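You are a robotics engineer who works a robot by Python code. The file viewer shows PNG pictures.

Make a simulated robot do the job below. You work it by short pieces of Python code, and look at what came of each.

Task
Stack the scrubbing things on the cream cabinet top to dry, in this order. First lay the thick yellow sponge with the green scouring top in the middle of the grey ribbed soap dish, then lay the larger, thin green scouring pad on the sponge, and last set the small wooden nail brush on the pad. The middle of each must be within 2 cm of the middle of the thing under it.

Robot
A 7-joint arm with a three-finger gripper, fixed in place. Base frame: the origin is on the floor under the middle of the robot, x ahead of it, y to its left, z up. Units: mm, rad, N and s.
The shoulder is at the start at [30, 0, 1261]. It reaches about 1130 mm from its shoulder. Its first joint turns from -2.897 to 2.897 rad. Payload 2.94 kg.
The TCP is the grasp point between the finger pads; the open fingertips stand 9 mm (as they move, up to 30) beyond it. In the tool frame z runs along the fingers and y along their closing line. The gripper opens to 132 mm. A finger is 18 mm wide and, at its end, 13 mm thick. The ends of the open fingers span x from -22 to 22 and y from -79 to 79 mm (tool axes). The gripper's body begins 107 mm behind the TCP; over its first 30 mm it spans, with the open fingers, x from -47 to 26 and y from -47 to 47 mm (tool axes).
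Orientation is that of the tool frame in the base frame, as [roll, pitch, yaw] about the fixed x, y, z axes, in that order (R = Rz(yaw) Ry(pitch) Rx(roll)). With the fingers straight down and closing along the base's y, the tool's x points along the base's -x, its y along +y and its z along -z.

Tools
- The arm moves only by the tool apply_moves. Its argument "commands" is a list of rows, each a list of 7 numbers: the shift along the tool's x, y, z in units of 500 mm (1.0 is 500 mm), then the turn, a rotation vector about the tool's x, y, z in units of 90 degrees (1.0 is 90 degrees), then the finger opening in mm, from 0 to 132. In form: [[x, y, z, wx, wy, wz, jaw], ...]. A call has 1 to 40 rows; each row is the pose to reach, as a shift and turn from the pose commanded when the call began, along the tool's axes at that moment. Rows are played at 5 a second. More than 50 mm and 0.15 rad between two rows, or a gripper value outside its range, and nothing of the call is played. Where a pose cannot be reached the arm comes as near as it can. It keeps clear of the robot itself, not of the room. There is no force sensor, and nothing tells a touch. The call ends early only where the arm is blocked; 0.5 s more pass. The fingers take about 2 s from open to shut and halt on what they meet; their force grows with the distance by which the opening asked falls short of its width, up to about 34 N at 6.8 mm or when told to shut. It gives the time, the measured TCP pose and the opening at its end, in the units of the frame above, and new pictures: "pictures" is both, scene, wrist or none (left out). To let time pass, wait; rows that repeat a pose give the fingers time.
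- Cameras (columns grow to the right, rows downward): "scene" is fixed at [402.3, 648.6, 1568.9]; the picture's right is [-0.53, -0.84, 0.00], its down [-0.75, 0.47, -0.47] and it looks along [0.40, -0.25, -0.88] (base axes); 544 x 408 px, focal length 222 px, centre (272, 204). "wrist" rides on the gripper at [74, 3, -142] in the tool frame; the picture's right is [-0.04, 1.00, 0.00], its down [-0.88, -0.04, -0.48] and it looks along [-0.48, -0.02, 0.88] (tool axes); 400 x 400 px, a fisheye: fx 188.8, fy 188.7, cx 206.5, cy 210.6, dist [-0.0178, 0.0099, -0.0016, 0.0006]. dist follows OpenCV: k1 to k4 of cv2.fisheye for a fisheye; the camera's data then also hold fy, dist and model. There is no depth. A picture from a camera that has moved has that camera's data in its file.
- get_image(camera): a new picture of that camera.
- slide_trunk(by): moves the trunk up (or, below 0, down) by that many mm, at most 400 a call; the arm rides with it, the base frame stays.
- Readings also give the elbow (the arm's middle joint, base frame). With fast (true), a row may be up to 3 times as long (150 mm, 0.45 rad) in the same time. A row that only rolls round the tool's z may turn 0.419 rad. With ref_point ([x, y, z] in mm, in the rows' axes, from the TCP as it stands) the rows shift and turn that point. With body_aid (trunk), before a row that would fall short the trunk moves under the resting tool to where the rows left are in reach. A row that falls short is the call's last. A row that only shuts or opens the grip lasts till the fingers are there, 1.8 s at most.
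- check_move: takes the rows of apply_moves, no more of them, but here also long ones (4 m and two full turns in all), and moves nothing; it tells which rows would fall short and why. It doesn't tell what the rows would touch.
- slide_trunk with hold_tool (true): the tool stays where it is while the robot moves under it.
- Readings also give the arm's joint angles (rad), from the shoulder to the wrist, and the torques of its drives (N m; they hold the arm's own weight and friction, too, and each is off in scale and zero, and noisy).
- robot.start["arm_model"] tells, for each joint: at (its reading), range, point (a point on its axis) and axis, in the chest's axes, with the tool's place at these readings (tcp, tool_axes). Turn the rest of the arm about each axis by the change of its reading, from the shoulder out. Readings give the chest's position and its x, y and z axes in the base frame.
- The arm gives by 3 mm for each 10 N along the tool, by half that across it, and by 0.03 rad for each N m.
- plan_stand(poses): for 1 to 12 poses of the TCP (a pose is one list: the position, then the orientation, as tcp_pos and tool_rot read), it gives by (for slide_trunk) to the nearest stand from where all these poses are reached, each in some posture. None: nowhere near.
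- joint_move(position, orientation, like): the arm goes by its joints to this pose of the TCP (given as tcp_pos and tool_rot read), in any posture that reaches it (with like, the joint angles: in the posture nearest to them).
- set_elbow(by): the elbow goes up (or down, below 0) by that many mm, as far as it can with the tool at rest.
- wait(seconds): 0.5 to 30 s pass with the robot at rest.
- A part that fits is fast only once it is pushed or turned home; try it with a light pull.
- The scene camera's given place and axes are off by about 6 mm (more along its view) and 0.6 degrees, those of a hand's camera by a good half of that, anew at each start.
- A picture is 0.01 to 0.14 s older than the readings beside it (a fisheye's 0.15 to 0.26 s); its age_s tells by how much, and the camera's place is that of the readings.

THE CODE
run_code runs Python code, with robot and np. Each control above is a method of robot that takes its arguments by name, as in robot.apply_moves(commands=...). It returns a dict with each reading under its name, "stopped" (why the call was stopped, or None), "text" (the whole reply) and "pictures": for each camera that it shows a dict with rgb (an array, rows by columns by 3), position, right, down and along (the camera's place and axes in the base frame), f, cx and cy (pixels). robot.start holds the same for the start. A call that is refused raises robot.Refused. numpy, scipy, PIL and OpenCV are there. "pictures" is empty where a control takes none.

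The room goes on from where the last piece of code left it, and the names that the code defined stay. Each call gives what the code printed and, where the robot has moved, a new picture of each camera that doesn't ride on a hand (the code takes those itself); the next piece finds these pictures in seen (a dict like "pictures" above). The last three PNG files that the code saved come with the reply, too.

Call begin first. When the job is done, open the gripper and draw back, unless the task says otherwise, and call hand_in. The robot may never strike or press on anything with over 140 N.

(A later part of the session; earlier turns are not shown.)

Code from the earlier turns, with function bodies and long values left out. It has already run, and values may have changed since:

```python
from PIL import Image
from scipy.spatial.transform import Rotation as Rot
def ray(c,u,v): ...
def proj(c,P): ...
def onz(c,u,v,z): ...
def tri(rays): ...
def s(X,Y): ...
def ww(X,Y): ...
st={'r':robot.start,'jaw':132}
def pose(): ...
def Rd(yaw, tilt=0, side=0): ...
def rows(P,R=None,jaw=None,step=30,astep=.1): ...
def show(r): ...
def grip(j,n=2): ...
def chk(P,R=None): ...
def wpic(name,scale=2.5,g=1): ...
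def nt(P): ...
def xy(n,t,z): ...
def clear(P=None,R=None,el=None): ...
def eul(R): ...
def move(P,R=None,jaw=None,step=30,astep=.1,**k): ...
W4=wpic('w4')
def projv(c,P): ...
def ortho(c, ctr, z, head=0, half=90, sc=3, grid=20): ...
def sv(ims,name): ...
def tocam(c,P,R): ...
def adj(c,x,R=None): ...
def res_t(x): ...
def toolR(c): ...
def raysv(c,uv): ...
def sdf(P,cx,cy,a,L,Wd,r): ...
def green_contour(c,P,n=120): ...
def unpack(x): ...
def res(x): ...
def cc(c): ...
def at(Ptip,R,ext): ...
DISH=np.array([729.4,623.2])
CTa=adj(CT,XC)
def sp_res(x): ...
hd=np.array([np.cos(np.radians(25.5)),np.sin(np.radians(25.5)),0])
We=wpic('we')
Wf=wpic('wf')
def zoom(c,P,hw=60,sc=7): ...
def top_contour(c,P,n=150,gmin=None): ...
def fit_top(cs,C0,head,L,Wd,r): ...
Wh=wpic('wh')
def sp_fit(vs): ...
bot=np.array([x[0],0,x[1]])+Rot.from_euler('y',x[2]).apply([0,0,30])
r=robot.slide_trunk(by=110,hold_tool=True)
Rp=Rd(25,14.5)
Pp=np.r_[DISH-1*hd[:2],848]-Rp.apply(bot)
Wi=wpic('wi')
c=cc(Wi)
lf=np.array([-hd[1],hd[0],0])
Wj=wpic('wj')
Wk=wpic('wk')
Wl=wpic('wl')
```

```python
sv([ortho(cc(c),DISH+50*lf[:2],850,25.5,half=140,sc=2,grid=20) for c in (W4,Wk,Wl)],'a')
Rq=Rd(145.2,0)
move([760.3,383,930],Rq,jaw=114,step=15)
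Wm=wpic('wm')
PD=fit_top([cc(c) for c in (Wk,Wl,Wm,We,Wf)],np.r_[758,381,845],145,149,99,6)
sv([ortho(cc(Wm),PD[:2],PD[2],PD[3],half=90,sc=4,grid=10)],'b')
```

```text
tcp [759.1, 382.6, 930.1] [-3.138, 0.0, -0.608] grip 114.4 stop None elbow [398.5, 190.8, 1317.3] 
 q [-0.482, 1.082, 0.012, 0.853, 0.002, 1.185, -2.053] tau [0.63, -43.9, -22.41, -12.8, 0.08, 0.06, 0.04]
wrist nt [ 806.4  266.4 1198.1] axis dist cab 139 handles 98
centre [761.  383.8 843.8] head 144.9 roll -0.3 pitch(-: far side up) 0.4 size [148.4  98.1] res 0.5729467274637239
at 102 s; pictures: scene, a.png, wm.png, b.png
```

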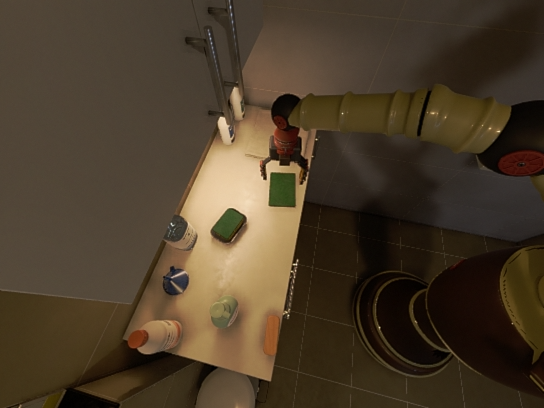

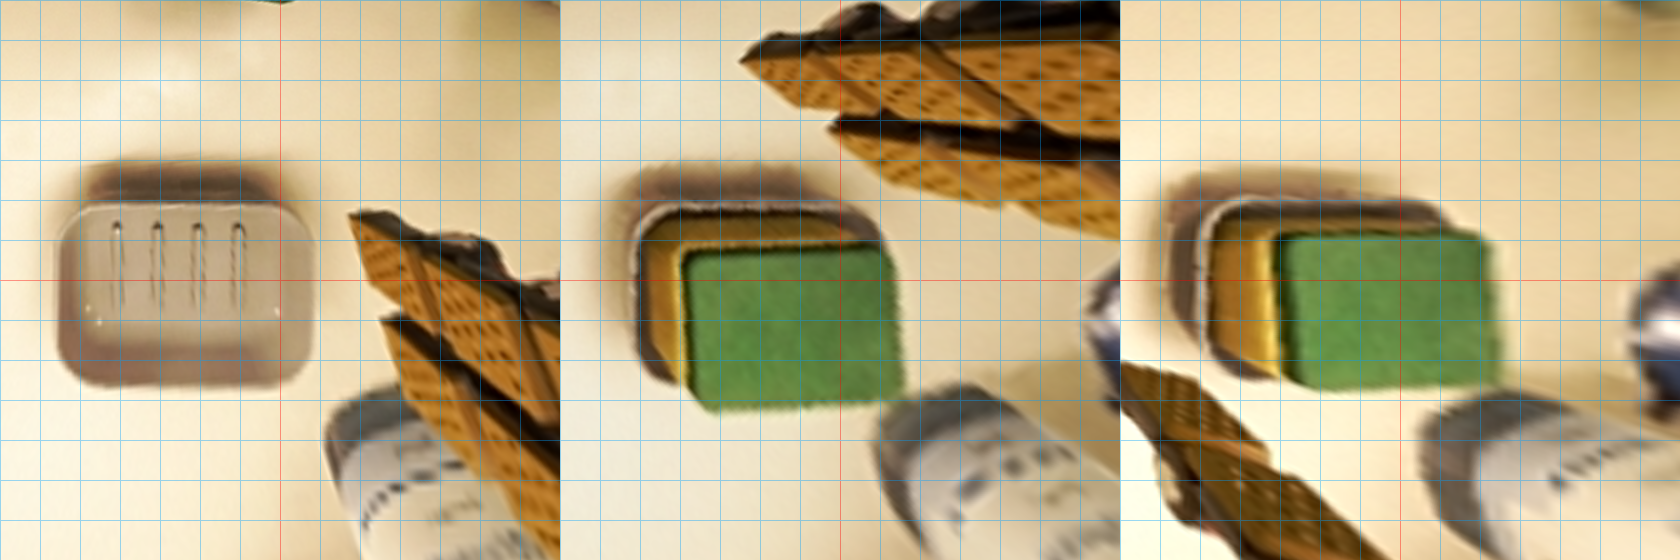

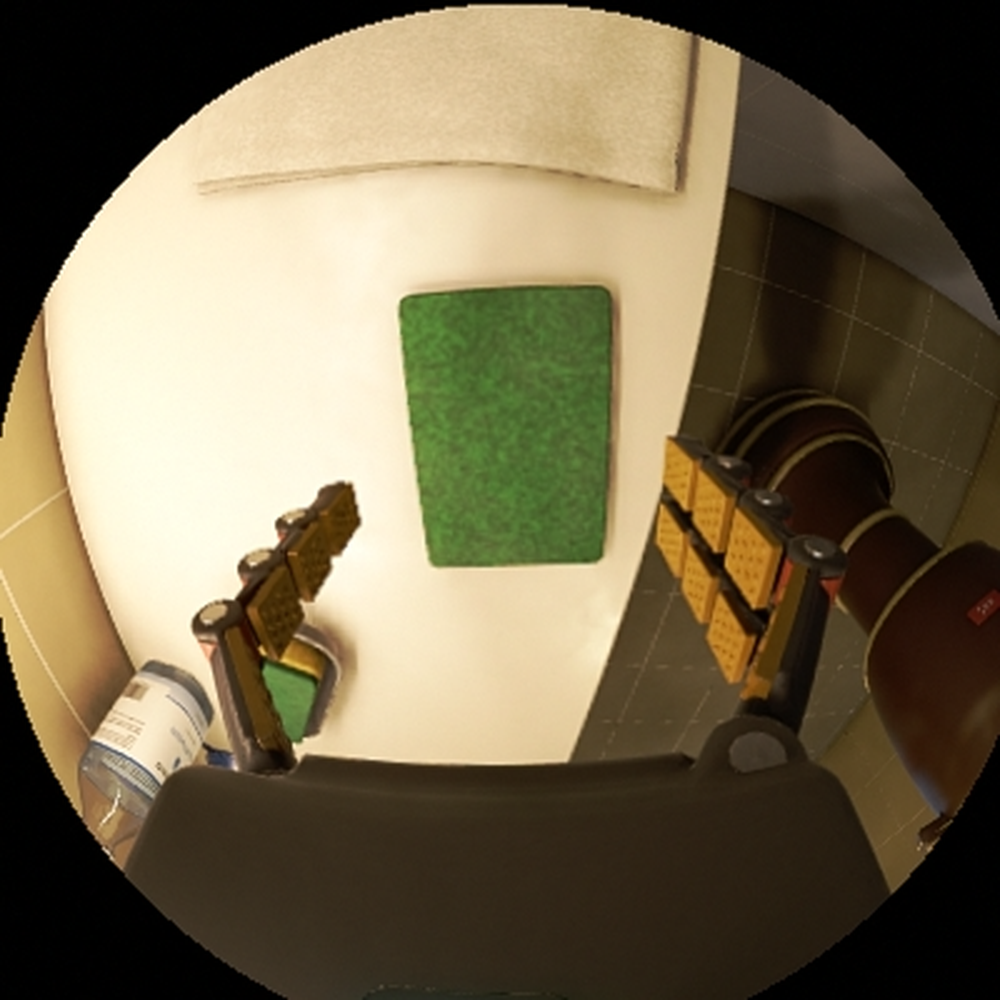

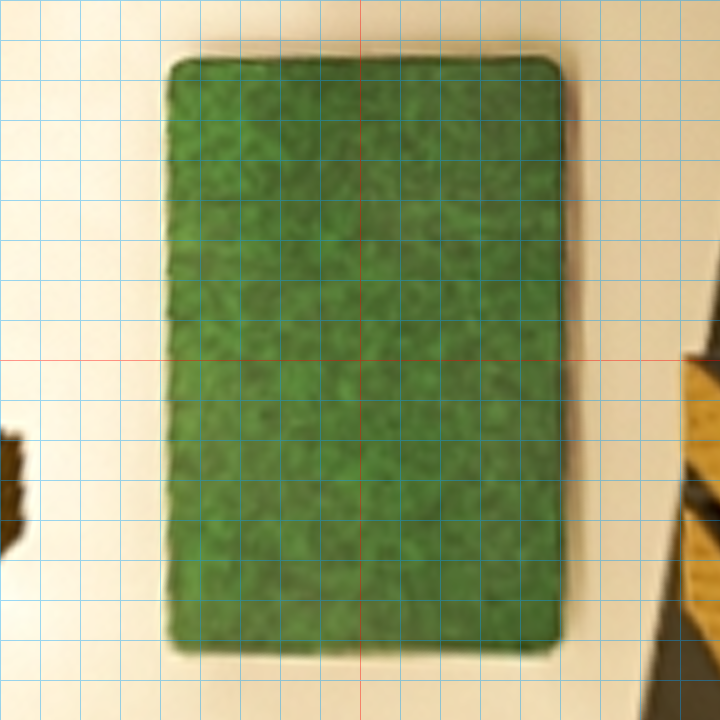

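```python
Rq=Rd(145,0)
move([761,382.3,880],Rq,jaw=111,step=12)
move([761,382.3,865],Rq,step=5)
def tau():
    T=[];Z=[]
    for i in range(2):
        r=robot.wait(seconds=0.5); T.append(r['joint torques']); Z.append(r['tcp_pos'])
    st['r']=r
    return np.mean(T,0),np.mean(Z,0)
def nudge(d):
    P0,R0=pose(); v=R0.inv().apply(d)/500
    st['r']=robot.apply_moves(commands=[[*map(float,v),0,0,0,float(st['jaw'])]])
t0,z0=tau();print(t0,z0)
for i in range(9):
    nudge([0,0,-1.5]); t,z=tau(); print(i,t,z)
    if t[1]-t0[1]>3.0: break
Wn=wpic('wn')
```

```text
tcp [762.1, 384.1, 878.5] [3.139, -0.001, -0.609] grip 110.5 stop None elbow [404.9, 196.1, 1287.2] 
 q [-0.482, 1.141, 0.033, 0.826, 0.002, 1.136, -2.053] tau [0.26, -44.62, -22.51, -12.87, 0.02, 0.17, 0.05]
wrist nt [ 811.1  266.9 1146.5] axis dist cab 151 handles 126
tcp [760.6, 381.7, 864.9] [-3.137, 0.003, -0.619] grip 110.5 stop None elbow [406.8, 197.9, 1286.4] 
 q [-0.478, 1.14, 0.047, 0.841, 0.007, 1.103, -2.049] tau [0.29, -44.33, -22.62, -12.42, 0.07, 0.13, -0.02]
wrist nt [ 806.6  268.9 1132.9] axis dist cab 162 handles 139
[  0.2 -44.2 -22.4 -12.8   0.    0.1   0. ] [760.2 381.8 864.8]
0 [  0.4 -43.8 -22.5 -12.7   0.    0.2   0. ] [760.6 381.6 866.3]
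1 [  0.3 -43.8 -22.6 -12.8   0.    0.2   0. ] [761.1 382.1 864.3]
2 [  0.2 -44.  -22.6 -12.6  -0.    0.2   0.1] [760.7 381.5 861.7]
3 [  0.2 -44.2 -22.4 -12.6   0.1   0.2   0. ] [760.7 380.8 859.2]
4 [  0.3 -44.2 -22.7 -12.8   0.    0.2   0. ] [760.5 381.4 859.2]
5 [ -0.2 -41.5 -21.  -11.7   0.1   0.4   0.1] [760.7 381.2 858.6]
6 [ -0.2 -39.8 -19.9 -10.9   0.3   0.3   0. ] [760.6 381.2 858.5]
at 116 s; pictures: scene, wn.png
```

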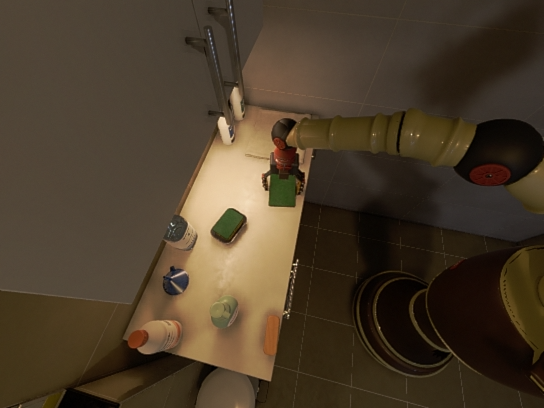

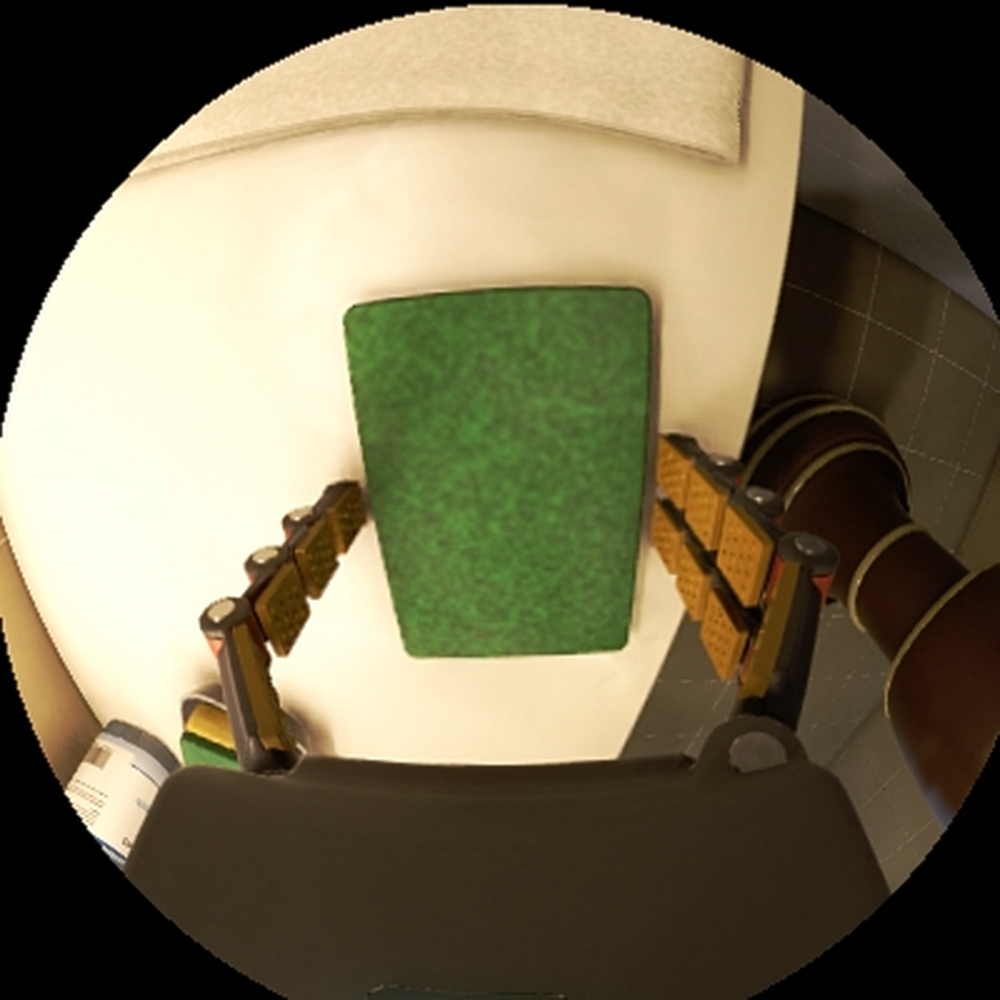

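```python
nudge([0,0,5.5]); print(*tau())
grip(102,2); print(*tau())
grip(94,3); print(*tau())
Wo=wpic('wo')
```

```text
[  0.4 -44.  -22.6 -12.5   0.    0.1   0. ] [761.8 382.3 861.4]
tcp [761.5, 382.4, 861.1] [-3.139, 0.004, -0.618] grip 102.3 stop None elbow [408.8, 197.6, 1282.3] 
 q [-0.48, 1.148, 0.049, 0.834, 0.005, 1.103, -2.047] tau [0.52, -44.4, -22.36, -12.49, 0.02, 0.14, -0.02]
[  0.4 -44.2 -22.5 -12.7  -0.    0.2   0. ] [761.5 382.4 861.2]
tcp [760.9, 380.1, 863.8] [-3.141, 0.003, -0.619] grip 94.0 stop None elbow [408.8, 197.6, 1282.3] 
 q [-0.48, 1.152, 0.045, 0.829, 0.003, 1.11, -2.046] tau [-0.12, -41.5, -21.25, -12.34, 0.13, 0.04, 0.04]
[ -0.3 -41.8 -21.4 -12.1   0.2  -0.1   0. ] [760.9 380.1 863.8]
at 123 s; pictures: scene, wo.png
```

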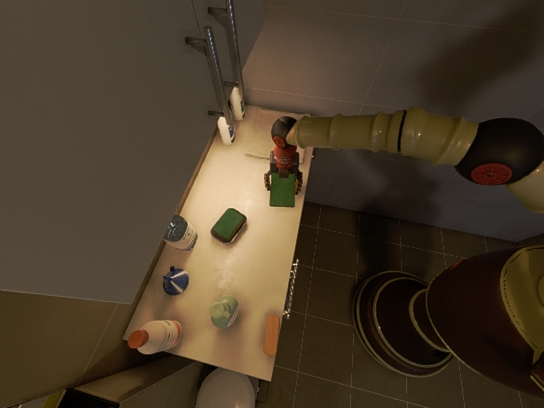

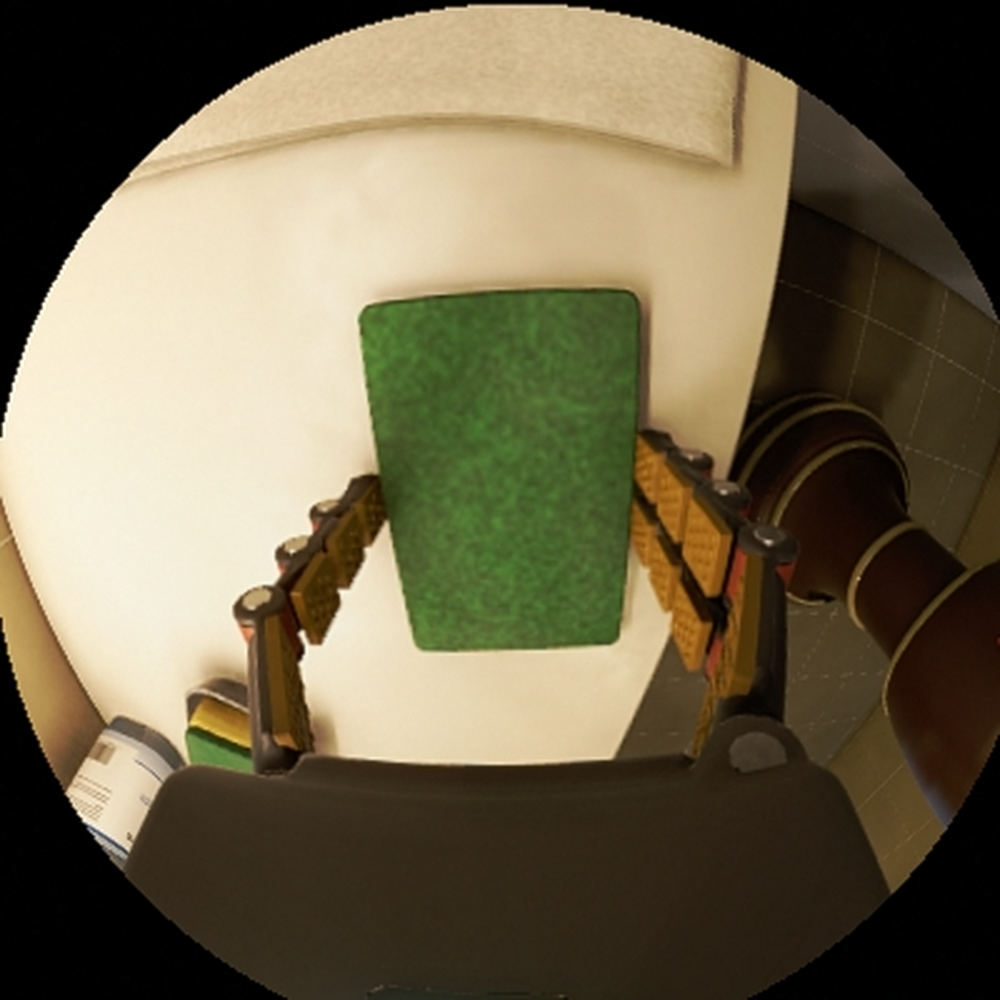

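```python
move(pose()[0]+[0,0,22],Rq,step=3)
Wp=wpic('wp'); show(st['r'])
Image.fromarray(robot.get_image(camera='scene')['pictures']['scene']['rgb']).crop((230,130,330,230)).resize((900,900),Image.LANCZOS).save('b.png')
```

```text
tcp [760.8, 382.4, 885.8] [3.141, -0.004, -0.609] grip 94.0 stop None elbow [404.2, 195.7, 1296.8] 
 q [-0.482, 1.121, 0.044, 0.843, -0.003, 1.124, -2.049] tau [0.44, -43.77, -22.26, -12.6, -0.04, 0.15, 0.04]
wrist nt [ 808.3  266.5 1153.8] axis dist cab 150 handles 122
tcp [760.8, 382.3, 885.3] [3.141, -0.004, -0.609] grip 94.0 stop None elbow [404.2, 195.7, 1296.8] 
 q [-0.482, 1.121, 0.044, 0.843, -0.003, 1.124, -2.049] tau [0.4, -44.45, -22.32, -12.87, 0.0, 0.1, 0.02]
at 126 s; pictures: scene, wp.png, b.png
```

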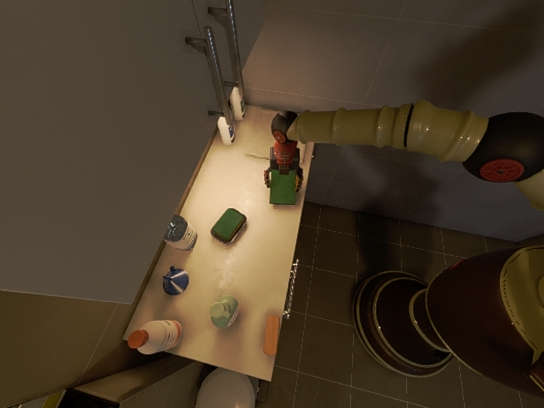

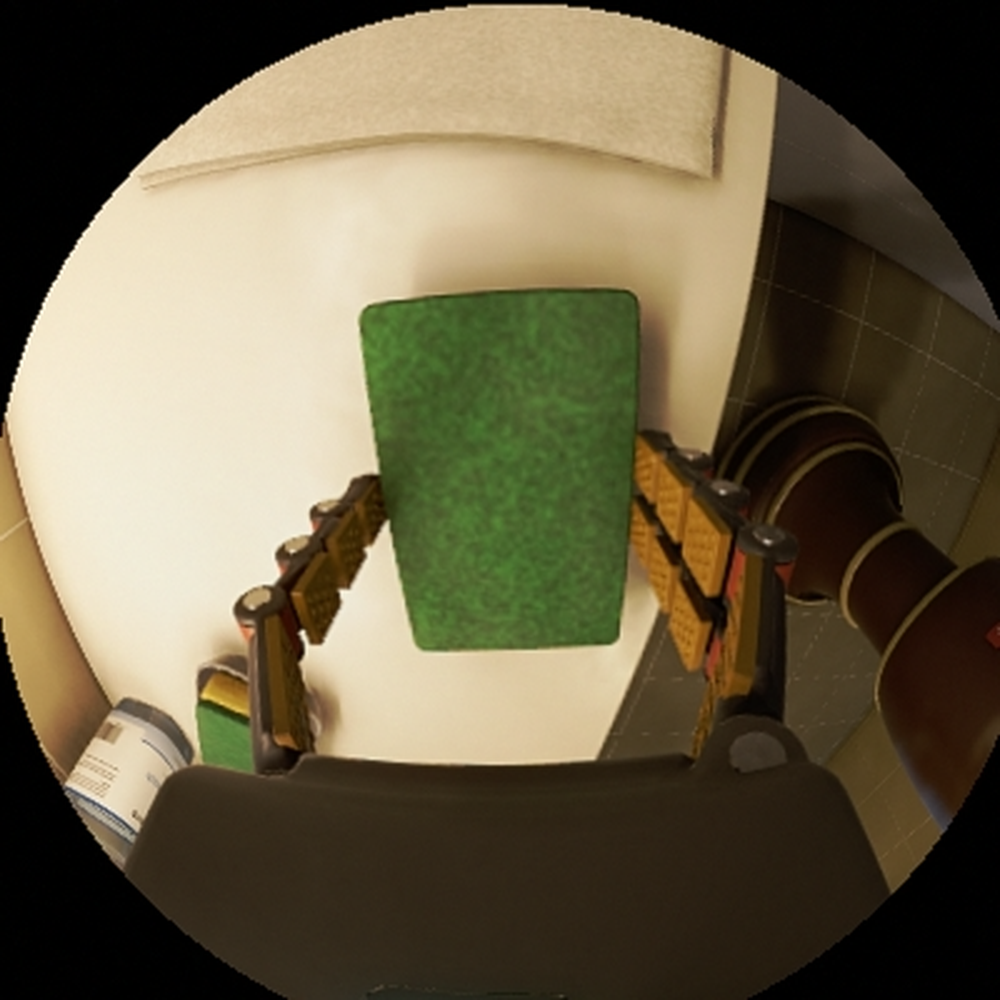

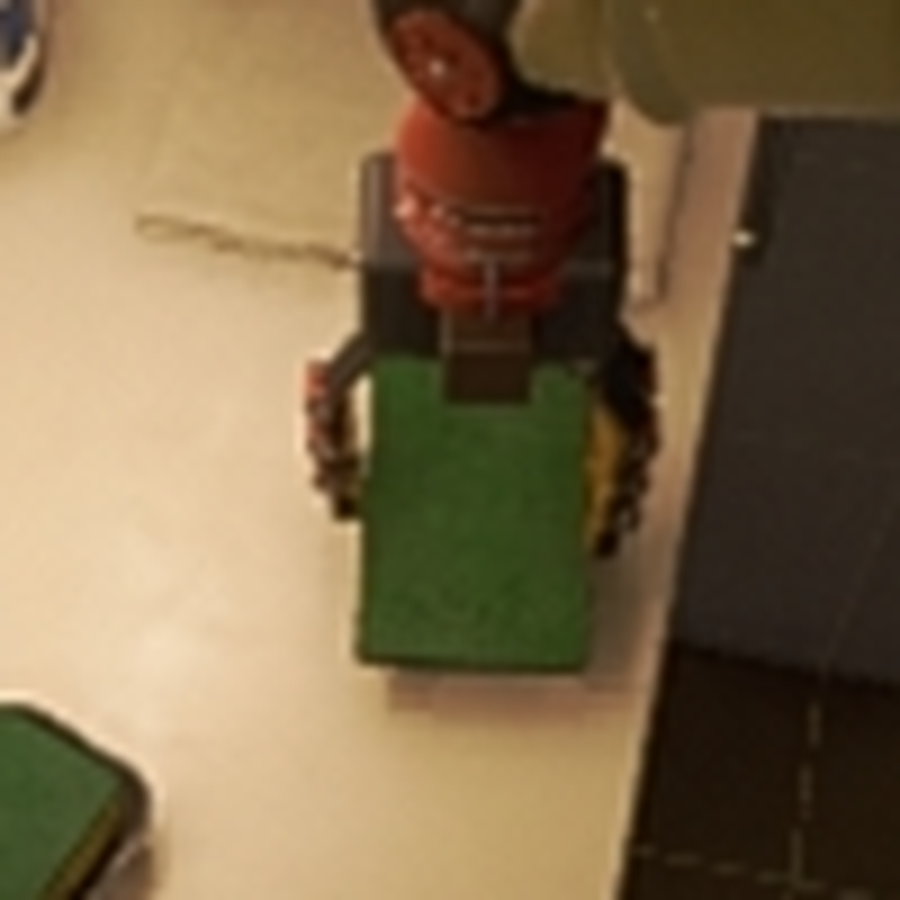

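```python
def Rside(head,a): return Rot.from_rotvec(-np.radians(a)*lf)*Rd(head,0)
Rl=Rside(115.4,14.5)
SC=np.array([730,623.2,0])
def padtcp(P,R=Rl): return np.array(P,float)-R.apply([0,0,23.8])
move([750,390,935],Rq,step=8)
move(padtcp(SC-120*hd+[0,0,912]),Rl,step=12,astep=.05)
Wq=wpic('wq')
for z in (897,886): clear(padtcp(SC-2*hd+[0,0,z]),Rl); chk(padtcp(SC-2*hd+[0,0,z]),Rl)
cT=tocam(cc(Wq),*pose())
_=fit_top([cT],np.array([0,0,17.]),0,149,96,6)
```

```text
tcp [749.3, 390.7, 933.9] [3.138, 0.003, -0.61] grip 93.7 stop None elbow [392.3, 195.4, 1326.4] 
 q [-0.494, 1.054, 0.031, 0.869, 0.003, 1.182, -2.04] tau [0.11, -44.23, -22.67, -12.76, 0.05, 0.04, 0.09]
wrist nt [ 807.2  254.2 1201.9] axis dist cab 138 handles 96
tcp [614.4, 567.5, 933.4] [-2.888, 0.004, -1.123] grip 93.7 stop None elbow [291.4, 267.1, 1385.7] 
 q [-0.796, 0.819, 0.176, 1.143, -0.119, 0.759, -1.145] tau [0.64, -40.76, -22.07, -12.9, -0.05, -0.46, -0.03]
wrist nt [ 771.9   11.9 1192.8] axis dist cab 174 handles 191
wrist nt [ 886.1   50.5 1179.5] axis dist cab 70 handles 117
every row is in reach
wrist nt [ 886.1   50.5 1168.5] axis dist cab 76 handles 122
every row is in reach
centre [-1.5 -3.7 20.3] head -0.3 roll 1.2 pitch(-: far side up) 0.5 size [149.1  91.3] res 0.361960462104844
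at 134 s; pictures: scene, wq.png
```

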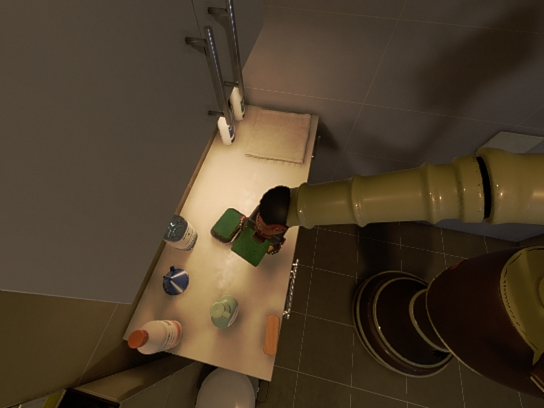

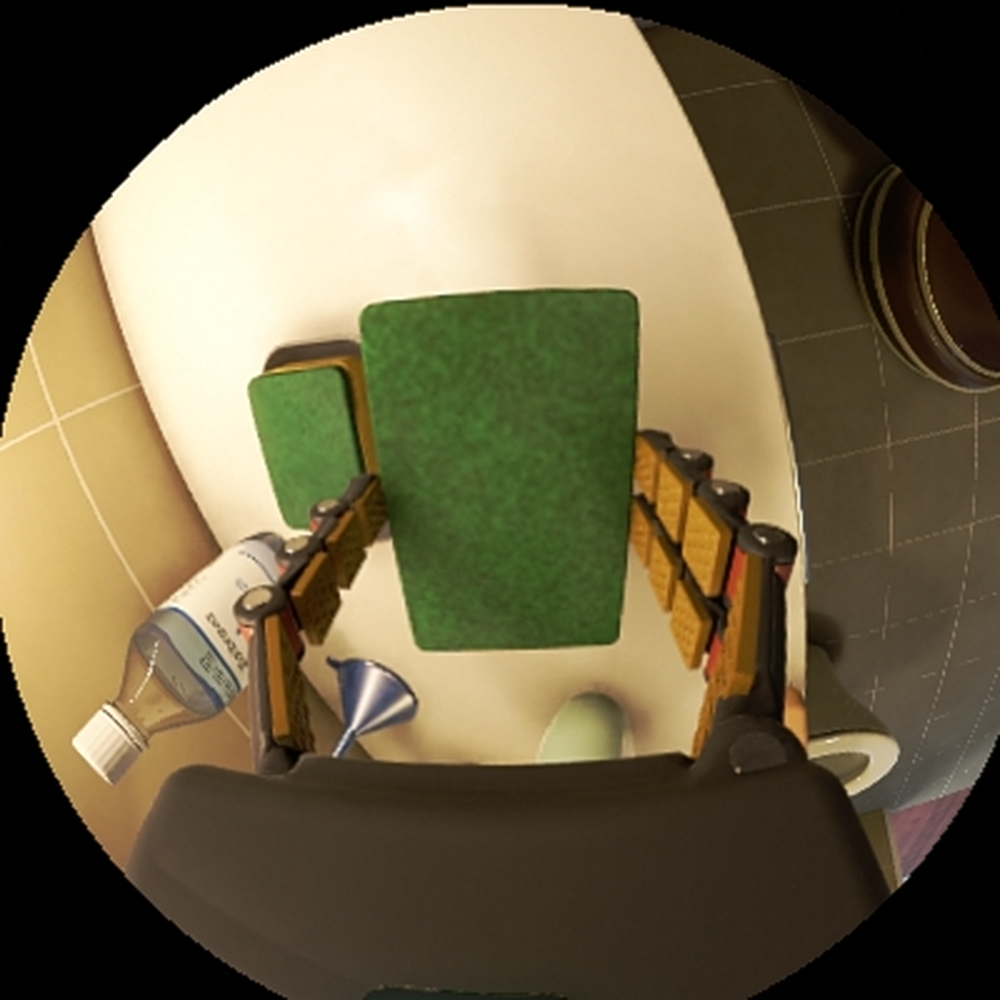

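```python
_=fit_top([{**CTa,'rgb':Wq['rgb']}],np.array([0,0,17.]),0,149,94,6)
move(padtcp(SC-40*hd+[0,0,903]),Rl,step=10)
move(padtcp(SC-3*hd+[0,0,897]),Rl,step=6)
Wr=wpic('wr')
move(padtcp(SC-3*hd+[0,0,886.5]),Rl,step=2.5)
Ws=wpic('ws');show(st['r'])
Image.fromarray(robot.get_image(camera='scene')['pictures']['scene']['rgb']).crop((170,160,290,280)).resize((960,960),Image.LANCZOS).save('b.png')
```

```text
centre [-2.5 -0.6 20.4] head -0.3 roll 1.3 pitch(-: far side up) 0.6 size [149.1  91.3] res 0.35879920023599343
tcp [690.3, 602.8, 926.4] [-2.885, -0.001, -1.132] grip 93.7 stop None elbow [332.3, 290.2, 1300.5] 
 q [-0.764, 1.1, 0.047, 0.792, -0.099, 0.953, -1.197] tau [-0.02, -44.8, -22.98, -13.62, -0.2, -0.46, 0.03]
wrist nt [ 850.5   38.5 1185.6] axis dist cab 99 handles 132
tcp [721.7, 618.7, 921.6] [-2.889, -0.002, -1.126] grip 94.1 stop None elbow [354.9, 301.0, 1233.0] 
 q [-0.752, 1.318, -0.063, 0.524, -0.086, 1.114, -1.237] tau [-0.63, -46.71, -23.78, -14.25, -0.13, -0.42, 0.03]
wrist nt [ 884.8   50.  1181.1] axis dist cab 70 handles 117
tcp [721.9, 620.0, 909.8] [-2.889, -0.002, -1.126] grip 94.1 stop None elbow [354.4, 302.2, 1229.7] 
 q [-0.75, 1.326, -0.054, 0.524, -0.086, 1.098, -1.236] tau [0.63, -46.91, -23.44, -13.59, -0.11, -0.39, -0.01]
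wrist nt [ 885.9   49.2 1169.3] axis dist cab 76 handles 123
tcp [721.8, 619.9, 909.8] [-2.889, -0.002, -1.126] grip 93.4 stop None elbow [354.4, 302.2, 1229.7] 
 q [-0.75, 1.326, -0.054, 0.524, -0.086, 1.098, -1.236] tau [0.45, -46.86, -23.69, -14.07, -0.08, -0.36, 0.02]
at 141 s; pictures: scene, wr.png, ws.png, b.png
```

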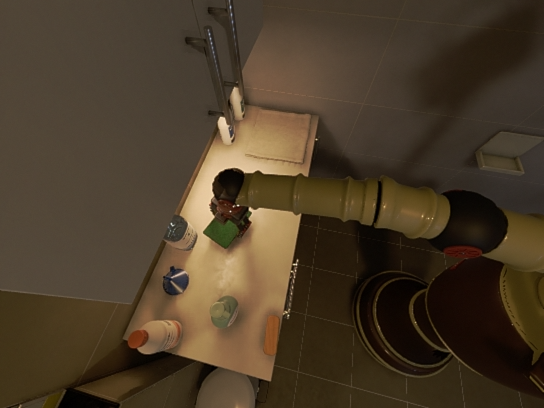

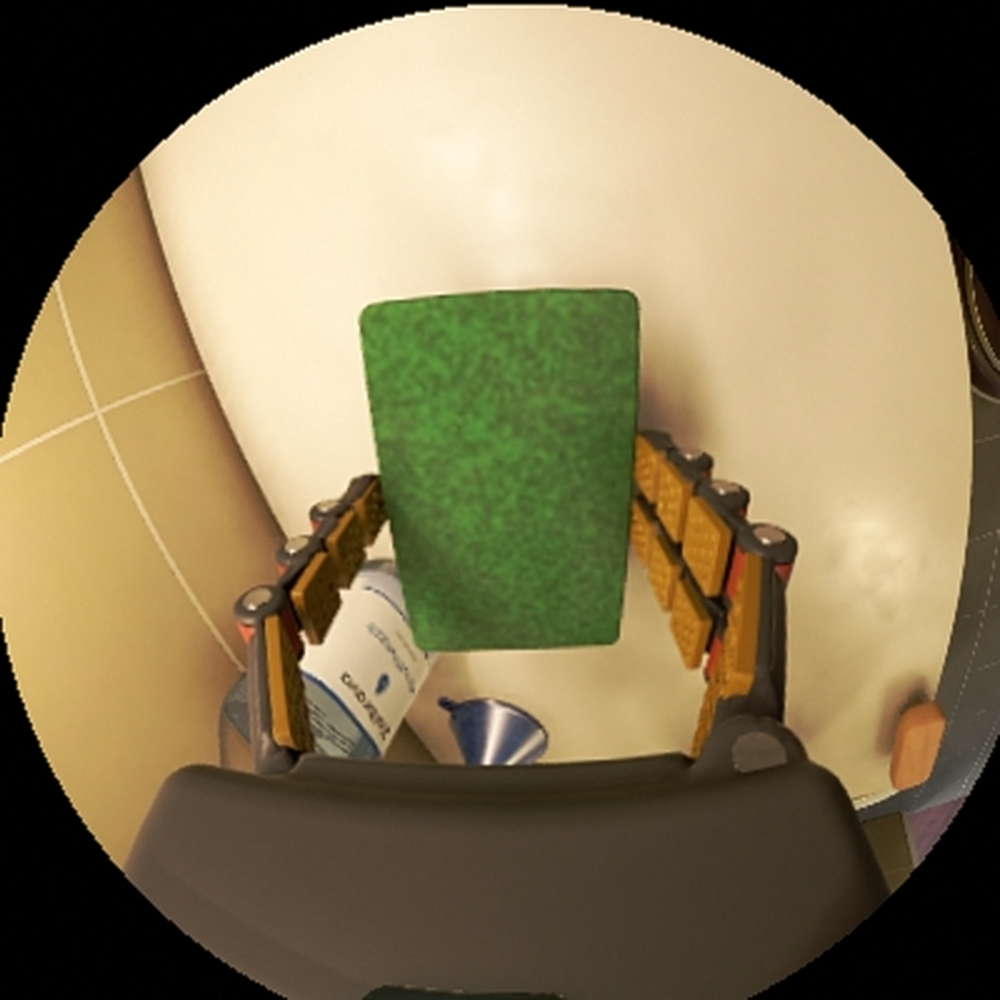

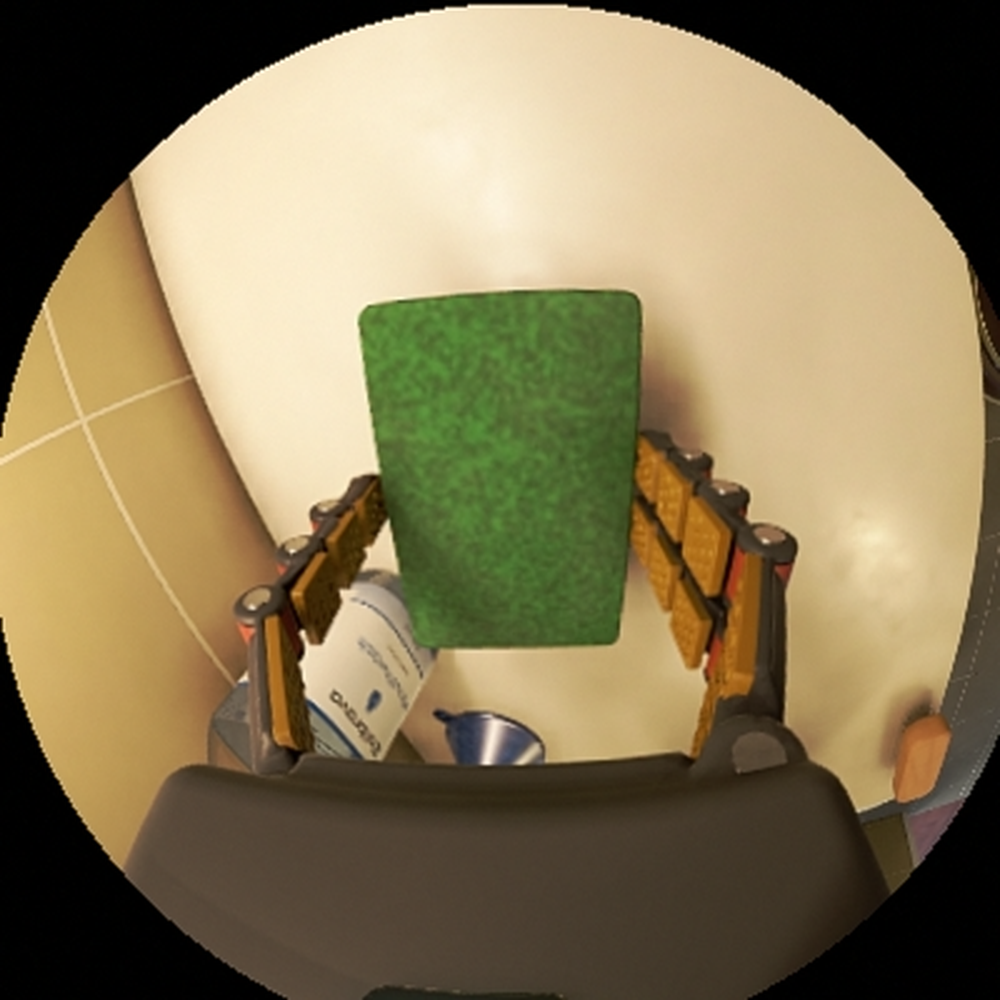

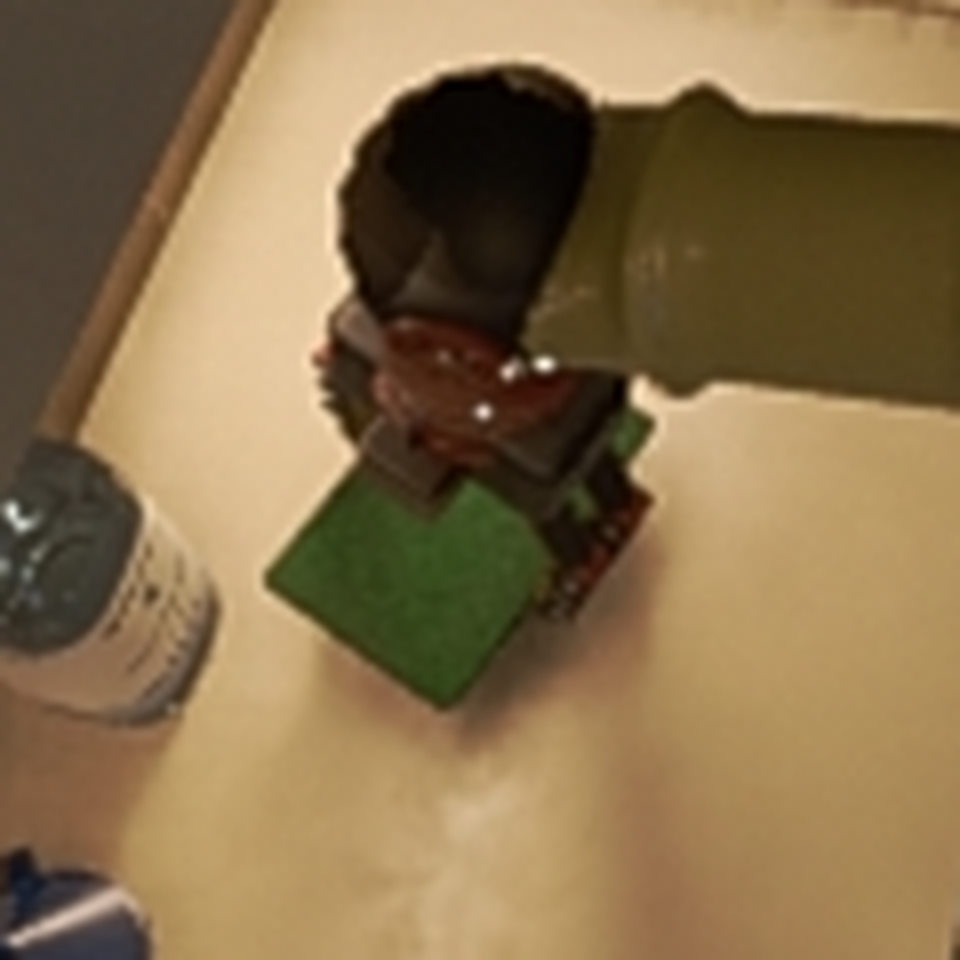

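```python
nudge(1.5*hd-1.5*lf+[0,0,-.3])
grip(98,3);grip(102,3);grip(118,3)
Wt=wpic('wt')
move(pose()[0]+[0,0,14]-2*hd,Rside(115.4,16),step=4)
Wu=wpic('wu')
```

```text
tcp [725.1, 619.5, 909.7] [-2.893, -0.003, -1.124] grip 98.1 stop None elbow [356.3, 303.1, 1215.9] 
 q [-0.75, 1.365, -0.077, 0.476, -0.084, 1.131, -1.241] tau [0.15, -46.54, -23.57, -14.05, -0.14, -0.42, 0.0]
tcp [724.9, 619.5, 908.9] [-2.885, 0.002, -1.123] grip 101.9 stop None elbow [355.5, 303.7, 1224.8] 
 q [-0.749, 1.335, -0.058, 0.513, -0.082, 1.101, -1.241] tau [0.3, -46.41, -24.09, -13.92, -0.09, -0.3, 0.02]
tcp [724.7, 619.9, 908.7] [-2.89, 0.002, -1.123] grip 118.1 stop None elbow [359.3, 301.8, 1224.2] 
 q [-0.749, 1.342, -0.063, 0.504, -0.082, 1.11, -1.241] tau [0.22, -47.35, -23.45, -13.67, -0.1, -0.48, 0.03]
tcp [721.3, 618.3, 922.5] [-2.863, -0.001, -1.135] grip 118.1 stop None elbow [351.3, 300.2, 1249.0] 
 q [-0.754, 1.265, -0.03, 0.583, -0.099, 1.052, -1.216] tau [0.4, -46.15, -24.14, -13.92, -0.1, -0.37, -0.01]
wrist nt [ 878.1   47.3 1180.2] axis dist cab 76 handles 120
at 147 s; pictures: scene, wt.png, wu.png
```

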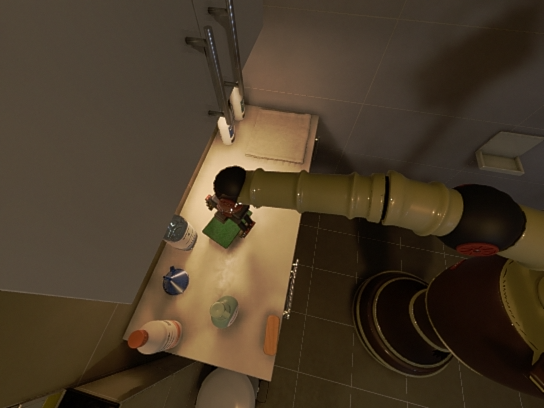

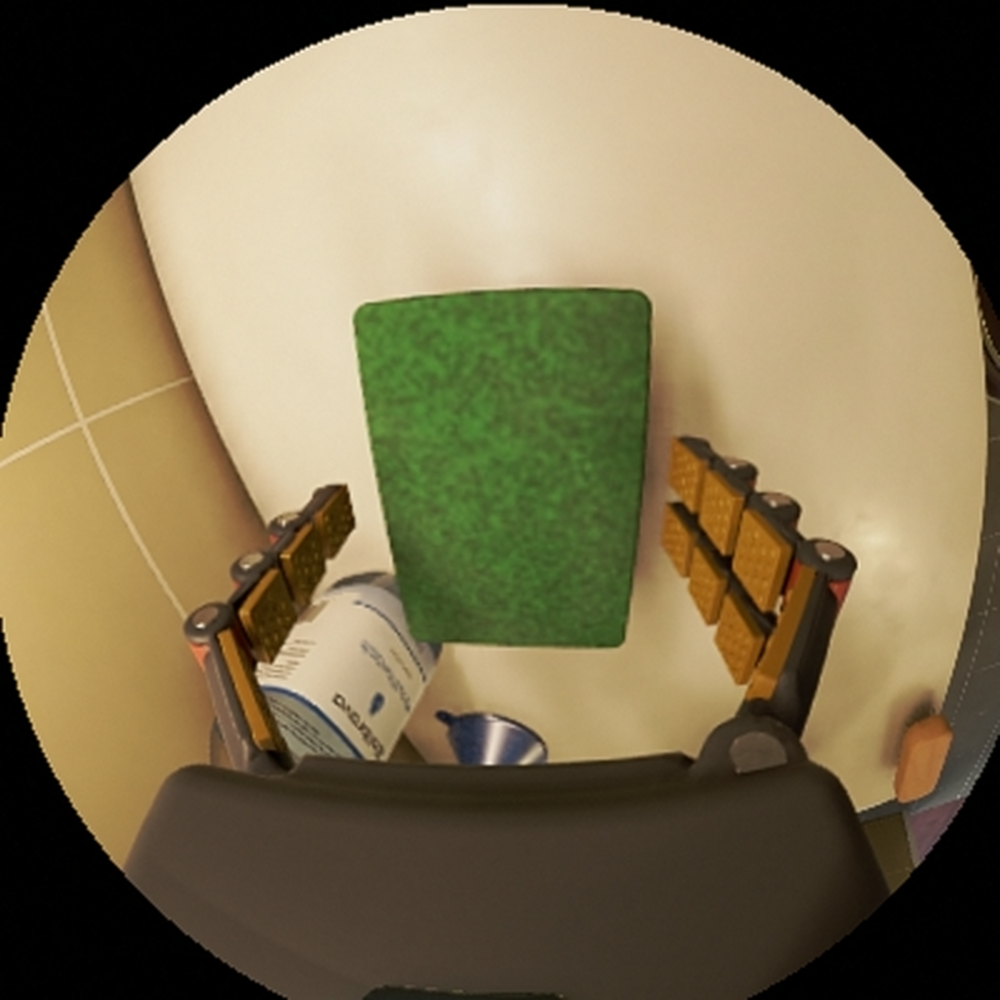

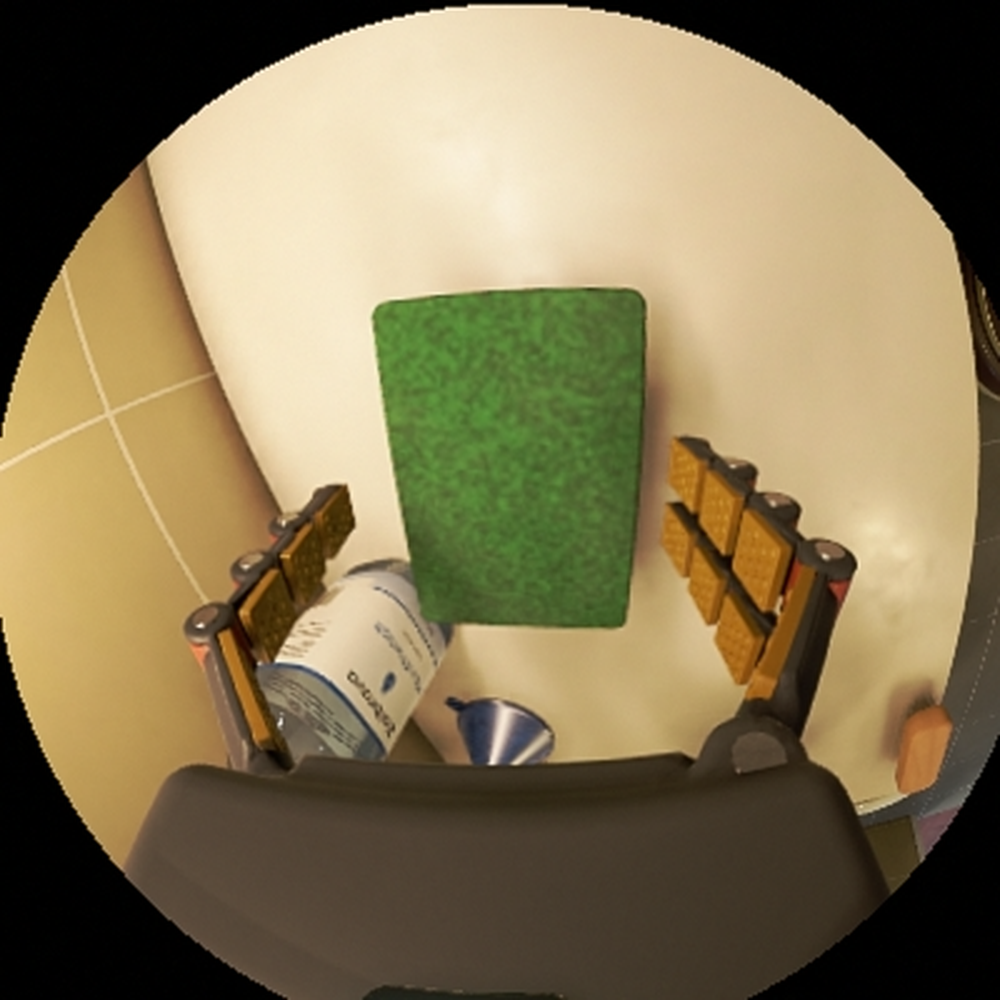

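```python
move(pose()[0]+[0,0,25]-70*hd,Rside(115.4,14),step=12)
Wv=wpic('wv')
move(xy(820,100,965),Rd(70,18),step=20)
Ww=wpic('ww')
move(xy(800,20,960),Rd(30,22),step=20)
Wx=wpic('wx')
PD2=fit_top([cc(c) for c in (Wu,Wv,Ww,Wx)],np.r_[730,623,886],115.4,149,99,6)
sv([zoom(cc(c),np.r_[DISH,875],65,4) for c in (Wv,Ww,Wx)],'a')
```

```text
tcp [658.9, 588.2, 949.0] [-2.891, -0.001, -1.121] grip 118.1 stop None elbow [312.3, 278.1, 1350.2] 
 q [-0.777, 0.946, 0.115, 0.946, -0.105, 0.894, -1.189] tau [0.21, -42.14, -22.91, -13.27, -0.13, -0.24, 0.02]
wrist nt [ 819.2   27.9 1208.6] axis dist cab 124 handles 147
tcp [650.5, 511.2, 963.4] [3.138, 0.311, -1.923] grip 118.1 stop None elbow [314.5, 208.6, 1412.2] 
 q [-0.63, 0.731, 0.215, 1.194, 0.258, 0.752, -0.756] tau [0.46, -38.93, -22.01, -12.94, 0.4, -0.24, 0.03]
wrist nt [ 747.4  133.8 1218.5] axis dist cab 189 handles 149
tcp [581.0, 550.9, 958.6] [3.141, 0.387, -2.624] grip 118.1 stop None elbow [252.2, 238.9, 1440.6] 
 q [-0.826, 0.602, 0.291, 1.36, -0.229, 0.522, 0.487] tau [0.15, -36.07, -20.65, -12.51, -0.07, -0.77, 0.11]
wrist nt [ 702.8   -5.3 1206.8] axis dist cab 229 handles 243
centre [728.6 621.2 891. ] head 115.3 roll -9.5 pitch(-: far side up) 1.0 size [146.6  94.8] res 0.6826073815955098
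at 156 s; pictures: scene, ww.png, wx.png, a.png
```

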